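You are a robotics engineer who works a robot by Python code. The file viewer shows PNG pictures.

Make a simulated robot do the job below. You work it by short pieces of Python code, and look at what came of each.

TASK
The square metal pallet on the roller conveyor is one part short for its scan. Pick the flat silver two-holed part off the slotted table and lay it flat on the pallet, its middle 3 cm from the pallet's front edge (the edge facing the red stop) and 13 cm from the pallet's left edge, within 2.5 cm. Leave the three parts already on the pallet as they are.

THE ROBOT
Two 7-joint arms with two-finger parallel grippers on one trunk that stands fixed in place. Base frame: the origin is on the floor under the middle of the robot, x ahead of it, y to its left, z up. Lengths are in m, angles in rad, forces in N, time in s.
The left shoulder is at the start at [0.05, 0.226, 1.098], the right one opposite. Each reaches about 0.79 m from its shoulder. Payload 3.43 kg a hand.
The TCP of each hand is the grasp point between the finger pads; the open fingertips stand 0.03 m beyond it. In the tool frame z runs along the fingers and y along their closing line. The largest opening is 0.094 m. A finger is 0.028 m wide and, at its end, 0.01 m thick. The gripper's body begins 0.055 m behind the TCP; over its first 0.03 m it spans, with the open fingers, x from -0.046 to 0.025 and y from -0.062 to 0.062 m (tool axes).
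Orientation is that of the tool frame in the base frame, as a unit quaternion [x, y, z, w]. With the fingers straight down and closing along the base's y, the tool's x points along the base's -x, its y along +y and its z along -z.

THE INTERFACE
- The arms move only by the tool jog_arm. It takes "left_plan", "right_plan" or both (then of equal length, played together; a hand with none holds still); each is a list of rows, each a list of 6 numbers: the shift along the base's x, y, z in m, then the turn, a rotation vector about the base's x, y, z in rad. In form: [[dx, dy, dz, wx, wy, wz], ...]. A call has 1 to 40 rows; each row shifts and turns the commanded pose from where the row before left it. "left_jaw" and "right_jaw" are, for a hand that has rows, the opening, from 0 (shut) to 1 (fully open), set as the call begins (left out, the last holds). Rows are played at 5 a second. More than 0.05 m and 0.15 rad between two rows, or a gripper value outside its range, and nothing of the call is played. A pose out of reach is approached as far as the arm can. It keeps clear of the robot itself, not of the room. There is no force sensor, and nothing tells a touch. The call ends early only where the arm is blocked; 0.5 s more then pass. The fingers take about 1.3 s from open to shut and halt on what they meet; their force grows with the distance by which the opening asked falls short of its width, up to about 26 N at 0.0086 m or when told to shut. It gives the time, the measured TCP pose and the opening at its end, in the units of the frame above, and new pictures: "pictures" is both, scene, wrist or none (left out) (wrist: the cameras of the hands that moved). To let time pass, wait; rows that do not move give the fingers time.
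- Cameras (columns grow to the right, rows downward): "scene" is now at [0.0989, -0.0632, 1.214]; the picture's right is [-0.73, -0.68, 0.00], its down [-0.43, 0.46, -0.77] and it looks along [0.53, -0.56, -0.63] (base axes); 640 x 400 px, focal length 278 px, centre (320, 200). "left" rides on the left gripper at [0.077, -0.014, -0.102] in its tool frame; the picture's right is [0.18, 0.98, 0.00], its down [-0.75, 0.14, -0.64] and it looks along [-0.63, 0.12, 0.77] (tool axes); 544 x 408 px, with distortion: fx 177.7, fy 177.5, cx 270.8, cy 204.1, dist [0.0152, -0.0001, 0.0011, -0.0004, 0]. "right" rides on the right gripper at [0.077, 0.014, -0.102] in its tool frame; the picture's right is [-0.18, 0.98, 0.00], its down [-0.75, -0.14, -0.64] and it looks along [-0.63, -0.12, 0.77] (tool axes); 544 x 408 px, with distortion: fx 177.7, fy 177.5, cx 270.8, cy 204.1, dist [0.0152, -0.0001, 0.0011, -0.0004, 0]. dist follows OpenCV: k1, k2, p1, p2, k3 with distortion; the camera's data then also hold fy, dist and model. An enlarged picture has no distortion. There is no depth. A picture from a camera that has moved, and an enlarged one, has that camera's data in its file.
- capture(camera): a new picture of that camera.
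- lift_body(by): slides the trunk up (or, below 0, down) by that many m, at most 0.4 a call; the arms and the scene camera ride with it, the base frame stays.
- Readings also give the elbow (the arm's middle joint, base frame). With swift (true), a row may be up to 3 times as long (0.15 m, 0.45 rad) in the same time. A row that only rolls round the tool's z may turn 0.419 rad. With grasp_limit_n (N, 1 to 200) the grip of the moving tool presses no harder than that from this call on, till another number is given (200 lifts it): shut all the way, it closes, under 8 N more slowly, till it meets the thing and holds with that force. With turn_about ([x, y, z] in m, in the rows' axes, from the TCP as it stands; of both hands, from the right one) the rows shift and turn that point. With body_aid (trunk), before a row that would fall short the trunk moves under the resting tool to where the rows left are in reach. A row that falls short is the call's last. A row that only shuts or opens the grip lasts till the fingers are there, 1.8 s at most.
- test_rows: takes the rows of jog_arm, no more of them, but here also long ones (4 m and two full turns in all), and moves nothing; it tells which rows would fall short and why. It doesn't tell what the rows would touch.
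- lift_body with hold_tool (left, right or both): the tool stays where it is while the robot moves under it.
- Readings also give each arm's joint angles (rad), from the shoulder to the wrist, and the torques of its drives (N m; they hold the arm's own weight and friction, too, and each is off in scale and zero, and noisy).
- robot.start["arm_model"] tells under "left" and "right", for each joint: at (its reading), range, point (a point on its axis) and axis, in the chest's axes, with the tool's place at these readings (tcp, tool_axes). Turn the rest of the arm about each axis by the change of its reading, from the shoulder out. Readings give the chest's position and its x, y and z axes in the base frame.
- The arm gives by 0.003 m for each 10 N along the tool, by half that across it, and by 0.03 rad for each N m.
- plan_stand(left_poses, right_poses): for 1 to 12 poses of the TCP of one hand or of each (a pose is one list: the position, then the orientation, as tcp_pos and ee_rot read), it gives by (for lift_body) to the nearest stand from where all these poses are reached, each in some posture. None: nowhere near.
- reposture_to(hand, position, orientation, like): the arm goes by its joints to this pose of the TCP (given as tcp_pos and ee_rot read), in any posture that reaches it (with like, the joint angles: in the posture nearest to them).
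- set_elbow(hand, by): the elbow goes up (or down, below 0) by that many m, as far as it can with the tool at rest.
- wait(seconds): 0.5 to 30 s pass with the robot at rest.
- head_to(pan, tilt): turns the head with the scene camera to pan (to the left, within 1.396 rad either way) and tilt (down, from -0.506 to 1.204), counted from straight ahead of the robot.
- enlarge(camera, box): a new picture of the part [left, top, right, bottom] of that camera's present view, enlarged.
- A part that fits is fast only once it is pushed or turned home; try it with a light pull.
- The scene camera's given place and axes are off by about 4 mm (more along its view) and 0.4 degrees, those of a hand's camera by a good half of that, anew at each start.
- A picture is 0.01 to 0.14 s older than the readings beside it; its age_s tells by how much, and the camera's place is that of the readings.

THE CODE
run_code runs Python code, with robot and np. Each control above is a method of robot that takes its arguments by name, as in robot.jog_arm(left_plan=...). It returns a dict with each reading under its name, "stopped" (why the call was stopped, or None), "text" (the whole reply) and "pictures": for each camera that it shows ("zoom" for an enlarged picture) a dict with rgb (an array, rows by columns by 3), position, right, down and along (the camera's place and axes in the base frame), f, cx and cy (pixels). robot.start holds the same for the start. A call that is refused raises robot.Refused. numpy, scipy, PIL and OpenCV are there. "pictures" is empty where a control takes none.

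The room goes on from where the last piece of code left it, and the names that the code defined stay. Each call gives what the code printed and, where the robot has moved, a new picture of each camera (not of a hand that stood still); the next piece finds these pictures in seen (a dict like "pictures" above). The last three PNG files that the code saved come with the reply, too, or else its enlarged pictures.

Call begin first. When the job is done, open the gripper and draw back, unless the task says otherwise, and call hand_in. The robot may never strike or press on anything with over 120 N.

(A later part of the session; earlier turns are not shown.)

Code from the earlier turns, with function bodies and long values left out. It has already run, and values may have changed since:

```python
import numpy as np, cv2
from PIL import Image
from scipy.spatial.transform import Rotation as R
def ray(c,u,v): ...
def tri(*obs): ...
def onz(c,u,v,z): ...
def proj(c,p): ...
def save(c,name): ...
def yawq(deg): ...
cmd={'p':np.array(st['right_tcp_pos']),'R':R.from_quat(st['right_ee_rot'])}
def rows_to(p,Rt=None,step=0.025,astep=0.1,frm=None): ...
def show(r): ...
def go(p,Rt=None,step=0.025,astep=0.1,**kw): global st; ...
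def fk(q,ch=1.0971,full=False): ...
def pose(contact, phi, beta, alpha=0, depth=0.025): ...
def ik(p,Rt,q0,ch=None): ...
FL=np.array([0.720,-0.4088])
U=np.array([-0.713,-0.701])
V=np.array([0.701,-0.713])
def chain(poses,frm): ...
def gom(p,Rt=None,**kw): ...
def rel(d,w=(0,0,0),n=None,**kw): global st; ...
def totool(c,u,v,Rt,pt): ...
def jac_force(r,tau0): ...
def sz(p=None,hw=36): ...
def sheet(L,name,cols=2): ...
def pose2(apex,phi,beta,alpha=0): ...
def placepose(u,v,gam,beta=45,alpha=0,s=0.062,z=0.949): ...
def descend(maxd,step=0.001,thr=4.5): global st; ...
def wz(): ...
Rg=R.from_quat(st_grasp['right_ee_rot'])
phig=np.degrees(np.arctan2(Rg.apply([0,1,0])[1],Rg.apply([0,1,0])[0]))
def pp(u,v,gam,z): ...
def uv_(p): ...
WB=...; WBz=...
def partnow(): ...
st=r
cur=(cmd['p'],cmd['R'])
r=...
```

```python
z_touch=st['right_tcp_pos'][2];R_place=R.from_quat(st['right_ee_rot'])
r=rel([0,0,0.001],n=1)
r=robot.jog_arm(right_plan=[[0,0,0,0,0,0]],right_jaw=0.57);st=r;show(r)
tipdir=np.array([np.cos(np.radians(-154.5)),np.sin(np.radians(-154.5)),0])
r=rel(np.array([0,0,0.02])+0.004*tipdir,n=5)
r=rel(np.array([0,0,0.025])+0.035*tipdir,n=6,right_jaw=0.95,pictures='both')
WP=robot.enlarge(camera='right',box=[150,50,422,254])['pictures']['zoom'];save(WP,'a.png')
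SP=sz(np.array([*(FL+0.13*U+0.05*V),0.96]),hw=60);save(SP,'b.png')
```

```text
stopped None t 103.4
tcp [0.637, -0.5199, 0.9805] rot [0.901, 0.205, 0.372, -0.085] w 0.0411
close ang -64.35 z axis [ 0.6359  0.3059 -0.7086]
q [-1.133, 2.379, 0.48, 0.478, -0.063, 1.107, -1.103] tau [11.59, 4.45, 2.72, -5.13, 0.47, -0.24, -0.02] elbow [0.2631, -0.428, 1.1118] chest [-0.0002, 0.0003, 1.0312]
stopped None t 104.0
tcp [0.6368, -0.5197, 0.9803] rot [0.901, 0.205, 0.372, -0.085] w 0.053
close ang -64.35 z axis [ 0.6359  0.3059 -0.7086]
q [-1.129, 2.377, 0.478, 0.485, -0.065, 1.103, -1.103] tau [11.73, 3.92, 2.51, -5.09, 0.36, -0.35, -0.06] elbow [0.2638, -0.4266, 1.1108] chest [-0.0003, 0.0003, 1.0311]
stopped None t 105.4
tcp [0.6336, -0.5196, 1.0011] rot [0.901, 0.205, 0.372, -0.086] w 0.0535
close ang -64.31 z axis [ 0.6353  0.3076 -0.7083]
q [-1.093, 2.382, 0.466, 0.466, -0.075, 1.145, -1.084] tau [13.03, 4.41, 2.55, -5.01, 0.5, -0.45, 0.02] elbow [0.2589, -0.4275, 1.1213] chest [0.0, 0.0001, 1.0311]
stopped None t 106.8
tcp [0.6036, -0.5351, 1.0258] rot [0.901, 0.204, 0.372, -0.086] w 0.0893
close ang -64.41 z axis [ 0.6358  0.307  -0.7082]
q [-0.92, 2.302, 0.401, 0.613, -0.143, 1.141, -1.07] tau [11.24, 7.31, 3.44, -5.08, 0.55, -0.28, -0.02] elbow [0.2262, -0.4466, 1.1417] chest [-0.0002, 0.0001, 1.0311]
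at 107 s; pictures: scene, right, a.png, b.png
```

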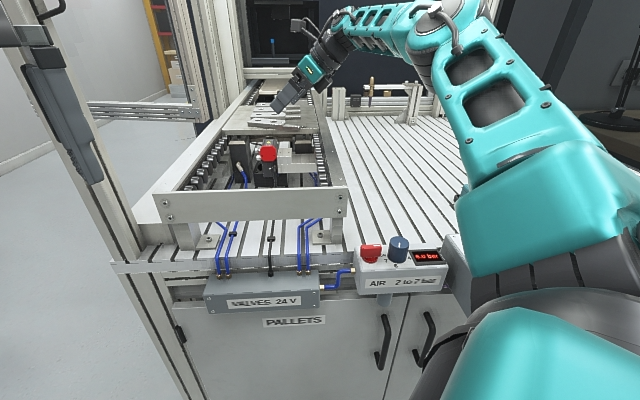

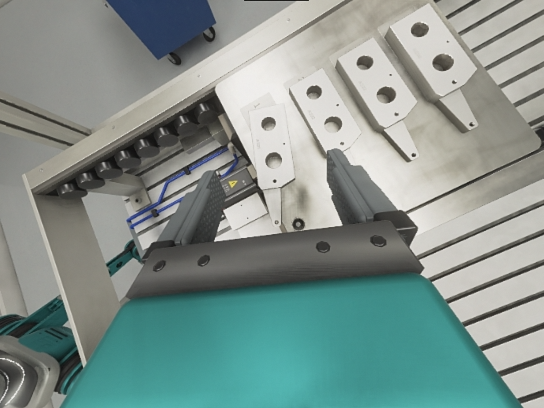

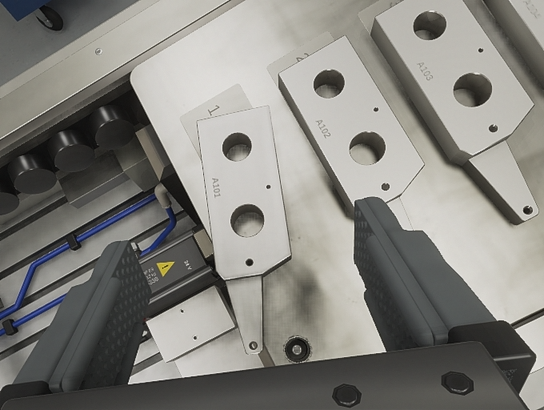

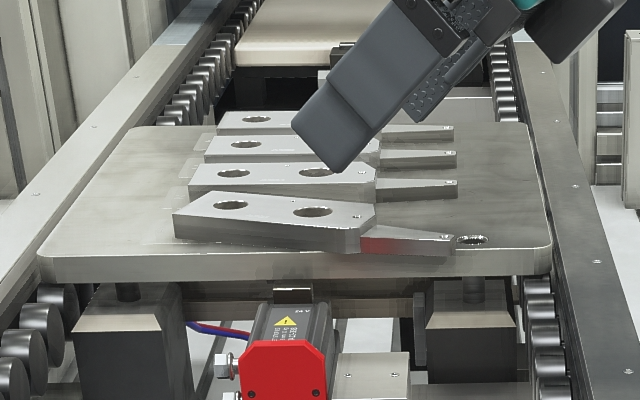

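```python
def meas(W,pts,z=0.961):
    out={k:uv_(onz(W,*p,z-(0.004 if k.startswith('t') else 0))) for k,p in pts.items()}
    for k,v in out.items(): print(' ',k,v)
    return out
m=meas(WP,{'cB':(197,121),'cA':(269,105),'cD':(216,273),'cC':(291,258),'h2':(237,146),'h1':(247,220),'tip':(254,345),'tnear':(246,347),'troot':(227,280),'p1h2':(328,84),'p1h1':(367,148),'p2h2':(429,25),'p2h1':(472,90)})
def push_pose(u,v,gam,z):  # centre of the lowest edge of the shut fingers
    Rt=R.from_euler('z',-45.5+gam-phig,degrees=True)*Rg
    return np.array([*(FL+u*U+v*V),z])-Rt.apply([-0.0135,0,0.0305]),Rt
print('apex z at touch',z_touch+R_place.apply([-0.0135,0,0.0305])[2])
cur=(cmd['p'],cmd['R'])
for gam in (-12,-15,-19):
    ps=[push_pose(0.183,-0.03,gam,0.99),push_pose(0.183,-0.03,gam,0.95),push_pose(0.183,0.018,gam,0.95)]
    print(gam,robot.test_rows(right_plan=chain(ps,cur))['text'])
```

```text
cB [0.0603 0.0246]
  cA [0.0734 0.0643]
  cD [ 0.1448 -0.0046]
  cC [0.1567 0.0354]
  h2 [0.0856 0.038 ]
  h1 [0.1264 0.0239]
  tip [ 0.1894 -0.0038]
  tnear [ 0.1884 -0.0083]
  troot [ 0.1503 -0.0012]
  p1h2 [0.0797 0.0975]
  p1h1 [0.1226 0.0982]
  p2h2 [0.0784 0.1581]
  p2h1 [0.1218 0.1585]
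apex z at touch 0.9492616693431789
-12 every row is in reach
-15 every row is in reach
-19 every row is in reach
at 107 s; pictures: scene
```

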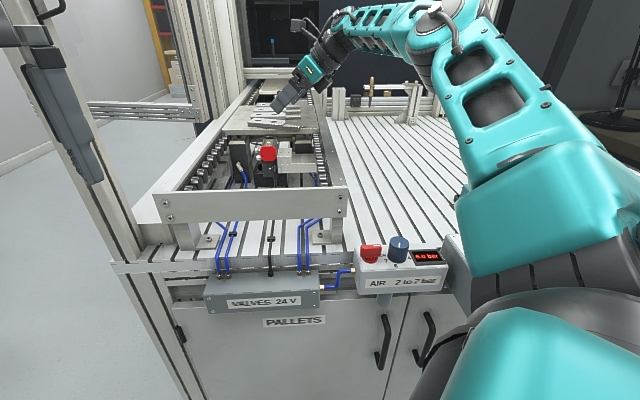

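```python
def apexnow():
    a=np.array(st['right_tcp_pos'])+R.from_quat(st['right_ee_rot']).apply([-0.0135,0,0.0305]);print('APEX uv',uv_(a),'z',a[2].round(4));return a
r=go(*push_pose(0.18,-0.03,-15,0.99),step=0.008,astep=0.04,right_jaw=0.0,grasp_limit_n=10)
r=robot.wait(seconds=1.0);st=r;print(r['right_gripper_width'])
r=go(*push_pose(0.18,-0.03,-15,0.96),step=0.006);apexnow()
r=go(*push_pose(0.18,-0.03,-15,0.9525),step=0.003,pictures='both');apexnow()
save(robot.enlarge(camera='right',box=[170,50,442,254])['pictures']['zoom'],'a.png')
SP=sz(np.array([*(FL+0.13*U+0.03*V),0.96]),hw=60);save(SP,'b.png')
```

```text
stopped None t 108.5
tcp [0.5612, -0.5196, 1.0213] rot [0.893, 0.236, 0.369, -0.1] w 0.0592
close ang -60.29 z axis [ 0.6123  0.353  -0.7075]
q [-0.649, 2.175, 0.293, 0.963, -0.264, 1.047, -1.065] tau [10.1, 8.88, 4.85, -4.16, 0.57, -0.47, 0.04] elbow [0.172, -0.4739, 1.1588] chest [-0.0001, 0.0001, 1.0311]
0.039
stopped None t 111.0
tcp [0.5599, -0.5196, 0.9912] rot [0.894, 0.235, 0.369, -0.1] w 0.0083
close ang -60.42 z axis [ 0.6124  0.352  -0.7079]
q [-0.681, 2.142, 0.295, 1.011, -0.265, 0.983, -1.093] tau [9.79, 8.47, 5.48, -3.98, 0.56, -0.42, -0.06] elbow [0.1705, -0.4774, 1.1513] chest [-0.0001, 0.0002, 1.0311]
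APEX uv [ 0.1802 -0.0303] z 0.9601
stopped None t 112.0
tcp [0.5616, -0.52, 0.9815] rot [0.894, 0.235, 0.369, -0.1] w 0.0
close ang -60.42 z axis [ 0.6124  0.352  -0.7079]
q [-0.698, 2.135, 0.3, 1.016, -0.264, 0.967, -1.105] tau [9.83, 8.62, 5.25, -4.35, 0.59, -0.38, -0.04] elbow [0.1709, -0.4793, 1.1476] chest [-0.0001, 0.0001, 1.0311]
APEX uv [ 0.1793 -0.0288] z 0.9504
at 112 s; pictures: scene, right, a.png, b.png
```

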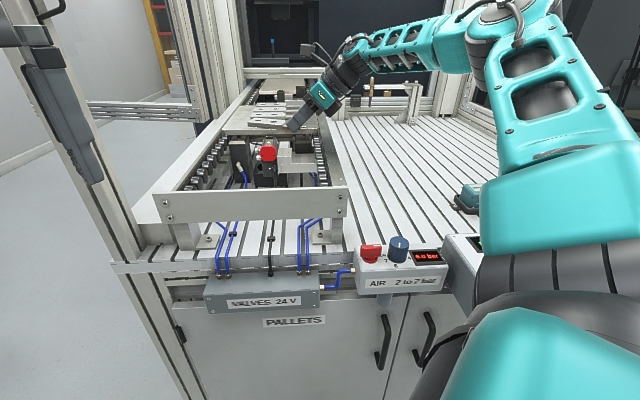

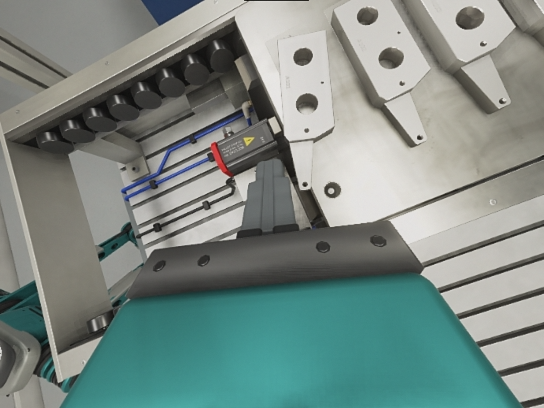

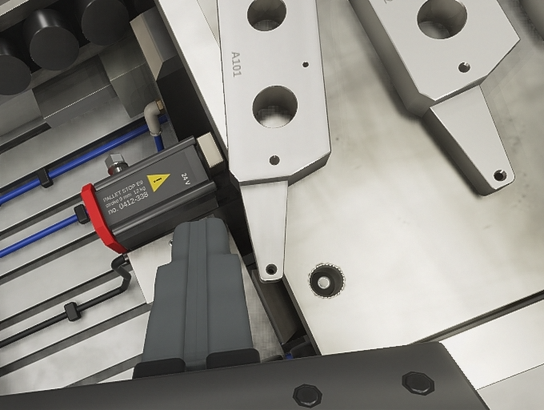

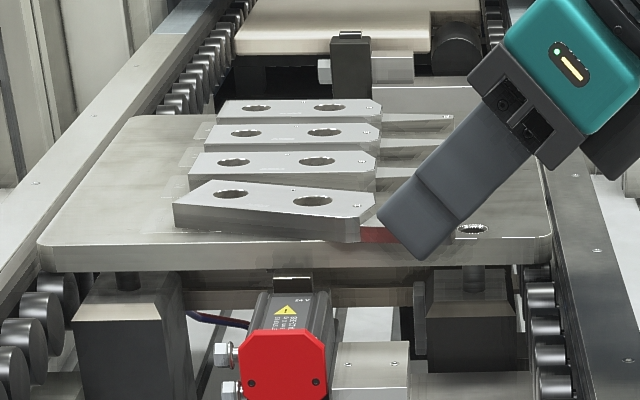

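```python
ims=[]
for v in (-0.02,-0.013,-0.006,0.001):
    r=go(*push_pose(0.18,v,-15,0.9528),step=0.0025);a=apexnow()
    ims.append(robot.enlarge(camera='right',box=[170,40,442,244])['pictures']['zoom'])
    if r['stopped'] or a[2]<0.9497: break
sheet(ims,'a.png')
SP=sz(np.array([*(FL+0.13*U+0.03*V),0.96]),hw=60);save(SP,'b.png')
```

```text
stopped None t 113.3
tcp [0.5672, -0.5267, 0.982] rot [0.894, 0.235, 0.369, -0.1] w 0.0
close ang -60.42 z axis [ 0.6124  0.352  -0.7079]
q [-0.754, 2.15, 0.332, 0.948, -0.236, 0.998, -1.126] tau [10.71, 8.32, 4.87, -4.27, 0.48, -0.24, -0.04] elbow [0.1789, -0.4789, 1.1433] chest [-0.0001, 0.0001, 1.0311]
APEX uv [ 0.18   -0.0201] z 0.9509
stopped None t 114.2
tcp [0.5728, -0.5314, 0.9821] rot [0.894, 0.235, 0.369, -0.1] w 0.0
close ang -60.42 z axis [ 0.6124  0.352  -0.7079]
q [-0.805, 2.168, 0.358, 0.881, -0.211, 1.03, -1.145] tau [10.31, 8.39, 4.81, -4.31, 0.58, -0.32, -0.05] elbow [0.1915, -0.473, 1.1398] chest [0.0, 0.0001, 1.0311]
APEX uv [ 0.1793 -0.0128] z 0.951
stopped None t 115.1
tcp [0.5764, -0.5369, 0.9833] rot [0.894, 0.235, 0.369, -0.1] w 0.0
close ang -60.42 z axis [ 0.6124  0.352  -0.7079]
q [-0.855, 2.183, 0.382, 0.813, -0.187, 1.063, -1.164] tau [10.49, 8.03, 4.48, -4.32, 0.58, -0.35, -0.06] elbow [0.2008, -0.4689, 1.1377] chest [-0.0001, 0.0001, 1.0311]
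APEX uv [ 0.1806 -0.0064] z 0.9522
stopped None t 116.1
tcp [0.5812, -0.5408, 0.9825] rot [0.894, 0.235, 0.369, -0.1] w 0.0
close ang -60.42 z axis [ 0.6124  0.352  -0.7079]
q [-0.906, 2.203, 0.407, 0.745, -0.162, 1.093, -1.18] tau [10.38, 7.63, 4.46, -4.84, 0.62, -0.23, -0.04] elbow [0.2092, -0.4656, 1.1325] chest [-0.0001, 0.0001, 1.0311]
APEX uv [ 0.1799 -0.0003] z 0.9514
at 116 s; pictures: scene, right, a.png, b.png
```

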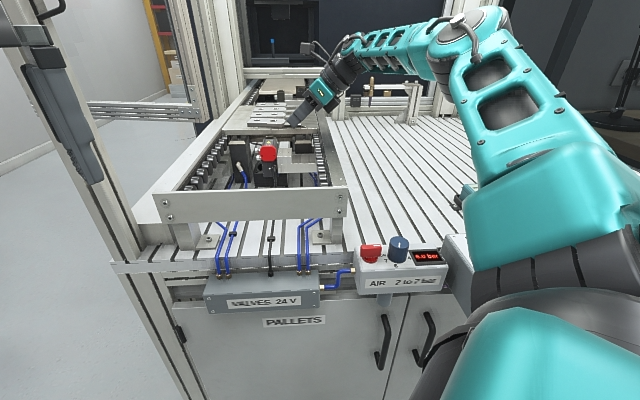

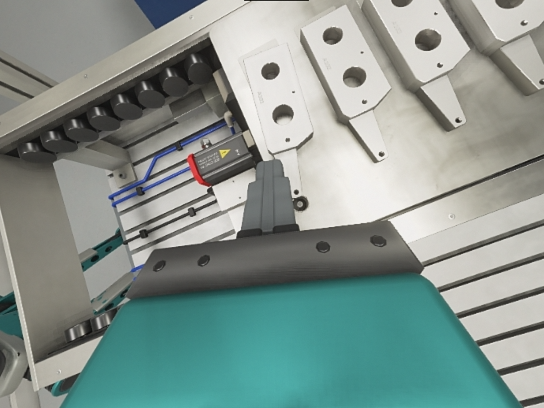

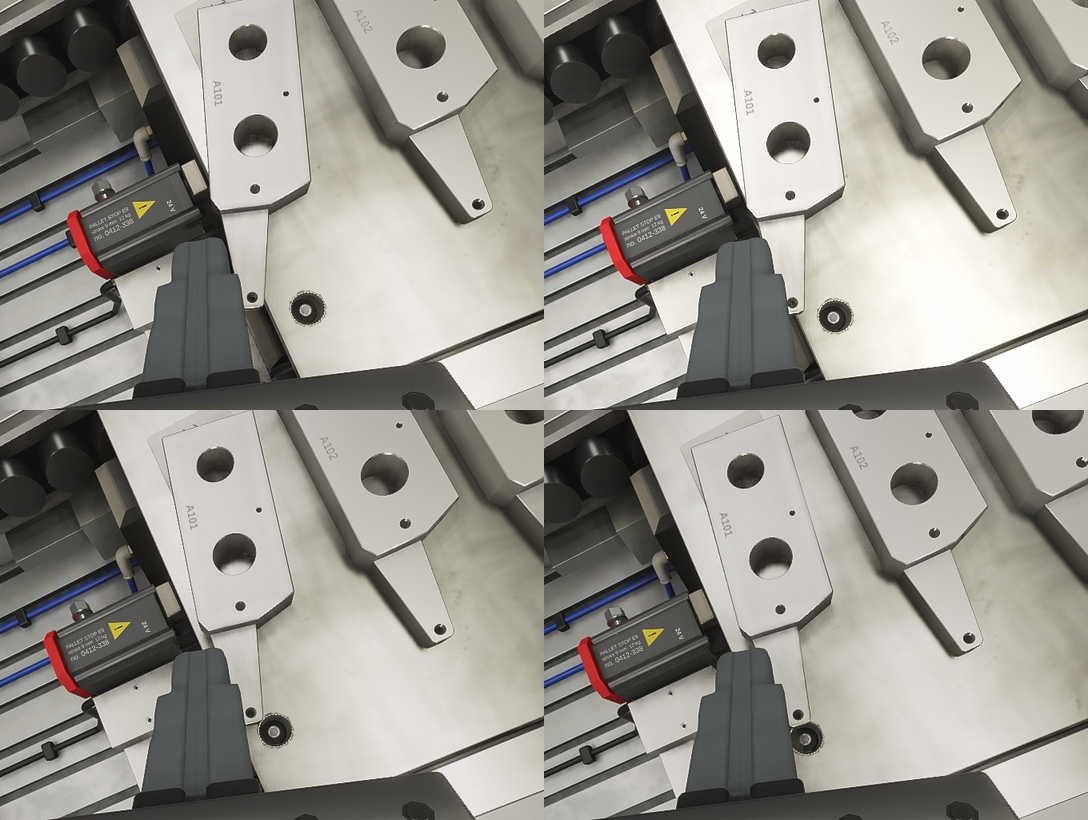

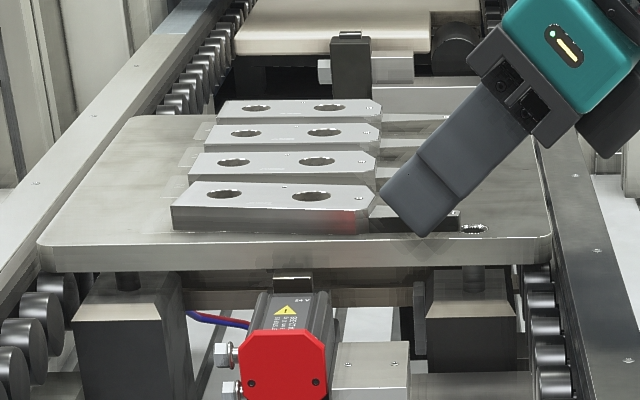

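```python
def skew(m):
    dd=m['h1']-m['h2'];a=np.degrees(np.arctan2(dd[1],dd[0]));dd/=np.linalg.norm(dd);print('skew',a.round(1),'middle',m['h1']+dd*0.0045)
m=meas(ims[-1],{'h2':(739-544,471-410),'h1':(770-544,557-410),'p1h1':(914-544,484-410)});skew(m)
r=go(*push_pose(0.18,0.011,-15,0.9528),step=0.0025);a=apexnow()
WQ=robot.enlarge(camera='right',box=[170,30,442,234])['pictures']['zoom']
```

```text
h2 [0.0822 0.0366]
  h1 [0.1253 0.0334]
  p1h1 [0.1235 0.0989]
skew -4.1 middle [0.1298 0.0331]
stopped None t 117.2
tcp [0.5873, -0.5489, 0.9828] rot [0.894, 0.235, 0.369, -0.1] w 0.0
close ang -60.42 z axis [ 0.6124  0.352  -0.7079]
q [-0.991, 2.234, 0.442, 0.625, -0.122, 1.152, -1.204] tau [10.82, 6.89, 3.74, -4.71, 0.67, -0.18, -0.06] elbow [0.2244, -0.4601, 1.1214] chest [-0.0002, 0.0001, 1.0311]
APEX uv [0.1812 0.0098] z 0.9517
at 117 s; pictures: scene, right, 255_zoom.png
```

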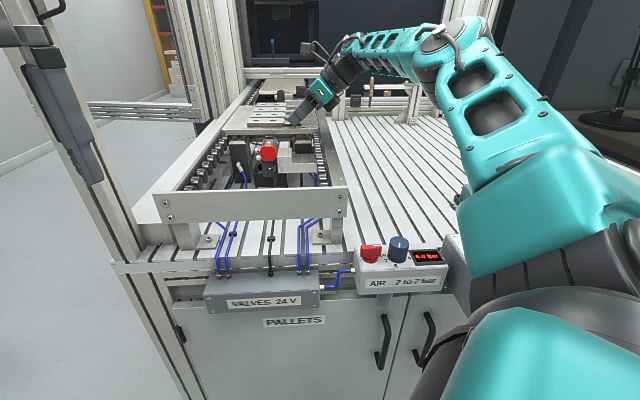

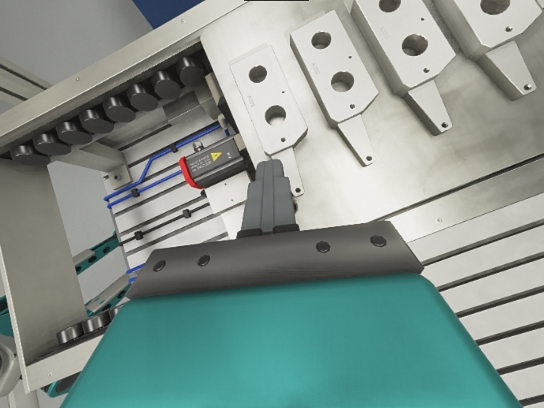

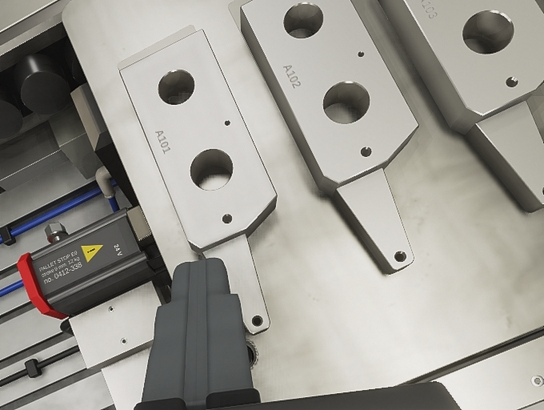

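```python
m=meas(WQ,{'h2':(176,87),'h1':(212,170),'p1h2':(303,20),'p1h1':(346,103),'cB':(119,68),'cA':(203,28)});skew(m)
r=go(*push_pose(0.18,0.0,-15,0.955),step=0.004)
r=go(*push_pose(0.185,-0.01,-15,1.02),step=0.012)
r=go(*push_pose(0.22,0.02,-15,1.04),step=0.012,right_jaw=1.0,grasp_limit_n=200)
r=robot.wait(seconds=1.5);st=r
WR=robot.enlarge(camera='right',box=[190,30,430,210])['pictures']['zoom']
Image.fromarray(WR['rgb']).resize((1088,820),Image.LANCZOS).save('a.png')
SP=sz(np.array([*(FL+0.12*U+0.05*V),0.96]),hw=60);save(SP,'b.png')
```

```text
h2 [0.0787 0.0371]
  h1 [0.1225 0.0367]
  p1h2 [0.0775 0.0988]
  p1h1 [0.1213 0.0989]
  cB [0.0567 0.0168]
  cA [0.0583 0.0589]
skew -0.5 middle [0.127  0.0366]
stopped None t 118.3
tcp [0.5804, -0.5401, 0.9844] rot [0.894, 0.235, 0.369, -0.1] w 0.0
close ang -60.42 z axis [ 0.6124  0.352  -0.7079]
q [-0.895, 2.201, 0.401, 0.754, -0.168, 1.091, -1.176] tau [10.98, 7.45, 4.35, -4.59, 0.58, -0.22, 0.04] elbow [0.2045, -0.4666, 1.1293] chest [0.0, 0.0001, 1.0311]
stopped None t 119.9
tcp [0.5708, -0.5374, 1.049] rot [0.894, 0.235, 0.369, -0.1] w 0.0
close ang -60.42 z axis [ 0.6124  0.352  -0.7079]
q [-0.771, 2.243, 0.367, 0.709, -0.204, 1.206, -1.094] tau [10.13, 8.72, 3.97, -5.03, 0.64, -0.3, -0.05] elbow [0.1986, -0.4594, 1.1563] chest [-0.0001, 0.0002, 1.0311]
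stopped None t 121.3
tcp [0.5659, -0.5722, 1.0656] rot [0.894, 0.235, 0.369, -0.099] w 0.0936
close ang -60.46 z axis [ 0.613   0.3503 -0.7082]
q [-1.068, 2.339, 0.478, 0.169, -0.077, 1.517, -1.183] tau [11.72, 5.14, 1.86, -4.61, 0.61, -0.41, 0.0] elbow [0.2495, -0.4395, 1.1205] chest [0.0, 0.0001, 1.0311]
at 123 s; pictures: scene, right, a.png, b.png
```

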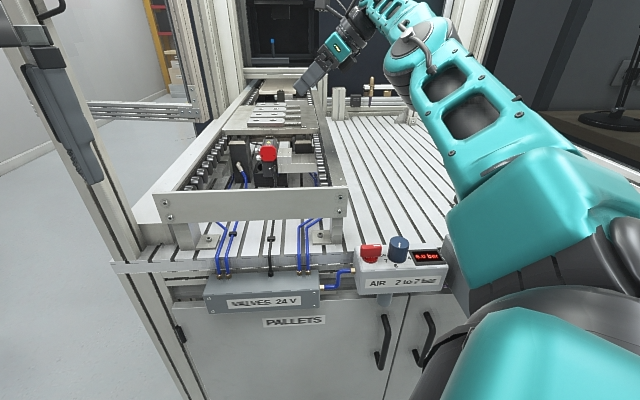

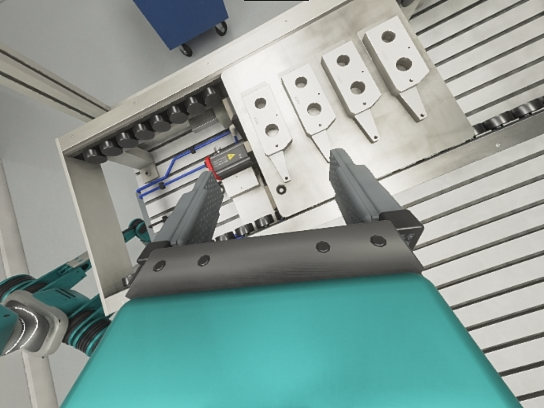

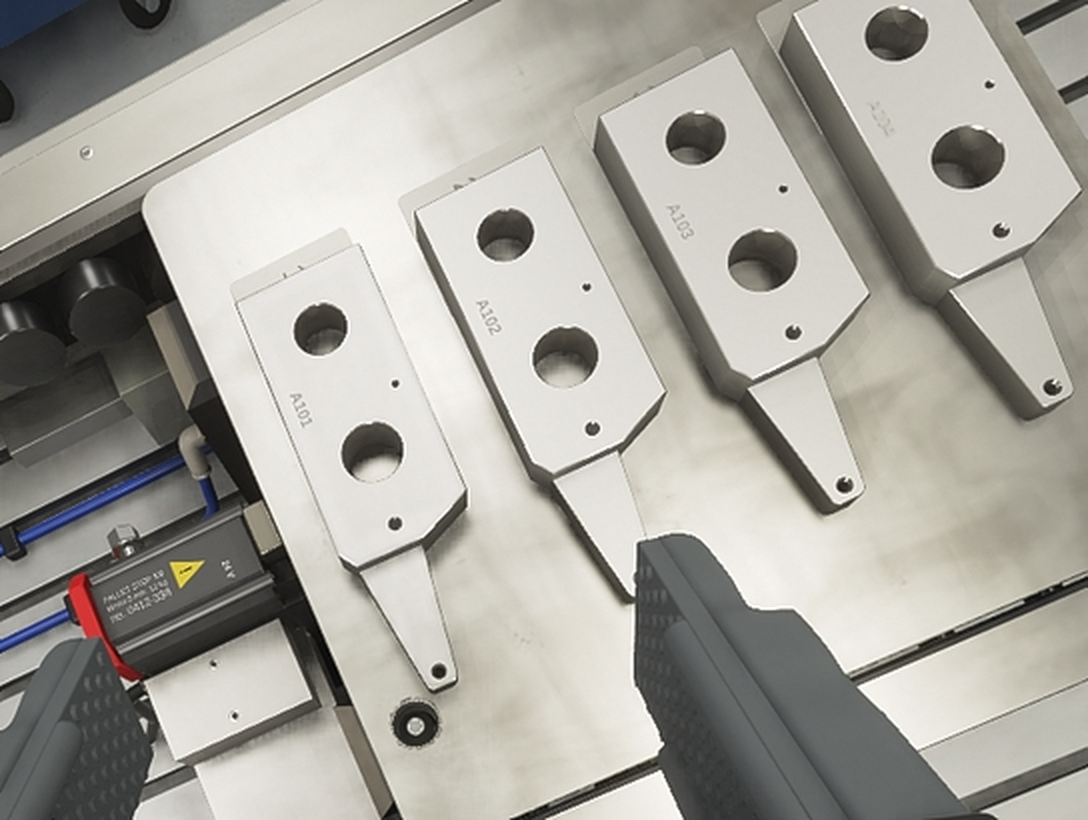

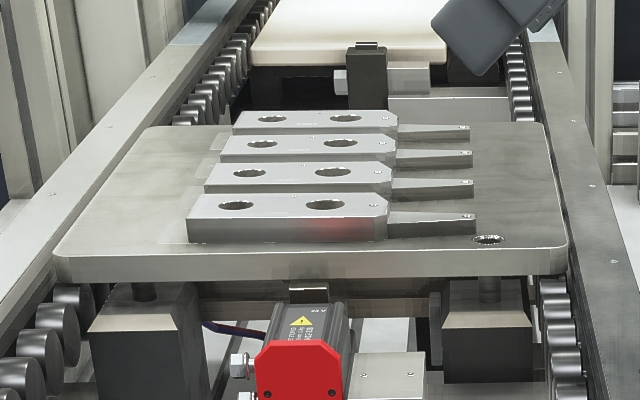

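```python
def g2(x,y,z): return onz(WR,(x+0.5)/2-0.5,(y+0.5)/2-0.5,z)[:2]
f0,f1=g2(146,222,0.949),g2(392,795,0.949);l0,l1=g2(165,180,0.949),g2(490,3,0.949)
end=(g2(237,302,0.961)+g2(358,243,0.961))/2;h1=g2(372,452,0.961);h2=g2(320,329,0.961);dd=(h1-h2)/np.linalg.norm(h1-h2)
mid=end+0.0675*dd
def dist(p,a,b): t=(b-a)/np.linalg.norm(b-a);q=p-a;return abs(q[0]*t[1]-q[1]*t[0])
t=(f1-f0)/np.linalg.norm(f1-f0)
print('middle from front',round(dist(mid,f0,f1),4),'from left',round(dist(mid,l0,l1),4),'skew',np.degrees(np.arcsin(t[0]*dd[1]-t[1]*dd[0])).round(1))
for n,p in (('A102',(565,356)),('A103',(762,259)),('A104',(968,156))): print(n,'now',uv_(g2(*p,0.961)))
print('before',uv_(onz(WBz,289,122,0.961)),uv_(onz(WBz,391,61,0.961)),uv_(onz(WB,399,16,0.961)))
ps=[(np.array([0.45,-0.52,1.10]),cmd['R']),(np.array([0.33,-0.40,1.10]),yawq(-10))]
print(robot.test_rows(right_plan=chain(ps,(cmd['p'],cmd['R'])))['text'])
r=go(*ps[0],step=0.015)
r=robot.lift_body(by=0.06);st=r;show(r)
cmd['p']=np.array(st['right_tcp_pos']);cmd['R']=R.from_quat(st['right_ee_rot'])
```

```text
middle from front 0.0357 from left 0.1293 skew -1.3
A102 now [0.1237 0.0986]
A103 now [0.1226 0.1586]
A104 now [0.1212 0.2188]
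before [0.1231 0.0973] [0.1224 0.1576] [0.1201 0.2175]
every row is in reach
stopped None t 125.2
tcp [0.4491, -0.5089, 1.0935] rot [0.894, 0.234, 0.369, -0.099] w 0.0936
close ang -60.56 z axis [ 0.6135  0.3497 -0.7081]
q [0.105, 2.082, -0.087, 1.351, -0.517, 1.14, -0.836] tau [5.21, 11.62, 6.3, -3.66, 0.55, -0.44, -0.09] elbow [0.0574, -0.4914, 1.1768] chest [0.0005, 0.0001, 1.0309]
stopped None t 126.5
tcp [0.4489, -0.5095, 1.1526] rot [0.894, 0.234, 0.369, -0.1] w 0.0936
close ang -60.52 z axis [ 0.6129  0.3514 -0.7077]
q [0.106, 2.068, -0.079, 1.354, -0.536, 1.143, -0.827] tau [6.2, 12.0, 6.36, -3.84, 0.55, -0.41, -0.03] elbow [0.0507, -0.4941, 1.2372] chest [0.0014, 0.0002, 1.0933]
at 127 s; pictures: scene, right, left
```

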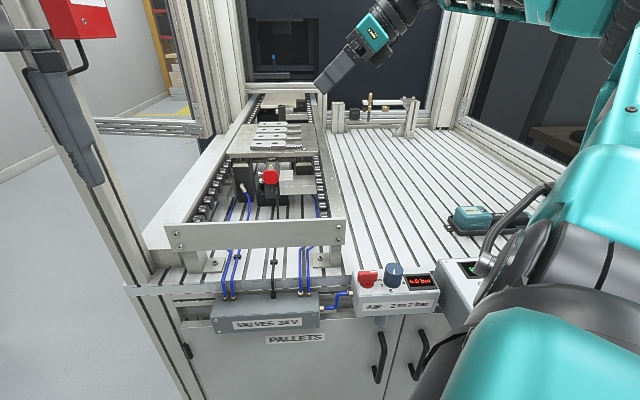

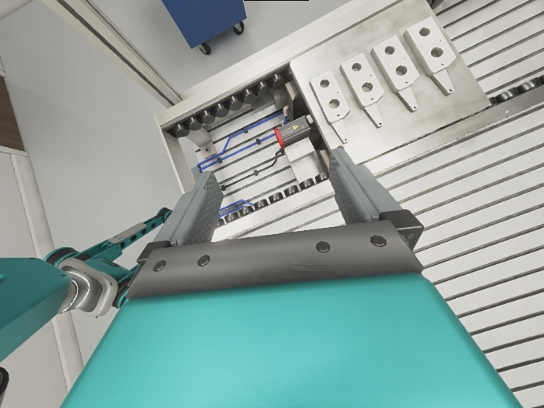

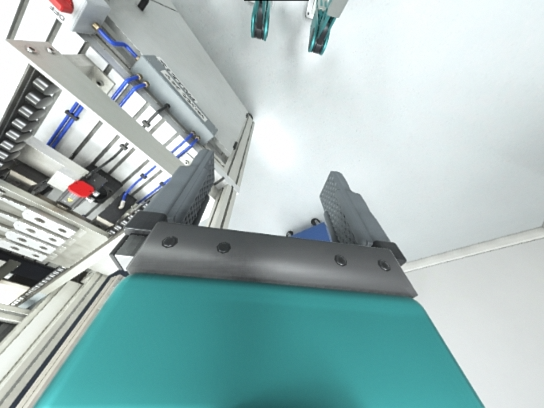

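Request:
hand_in()

```text
Handed in.
```

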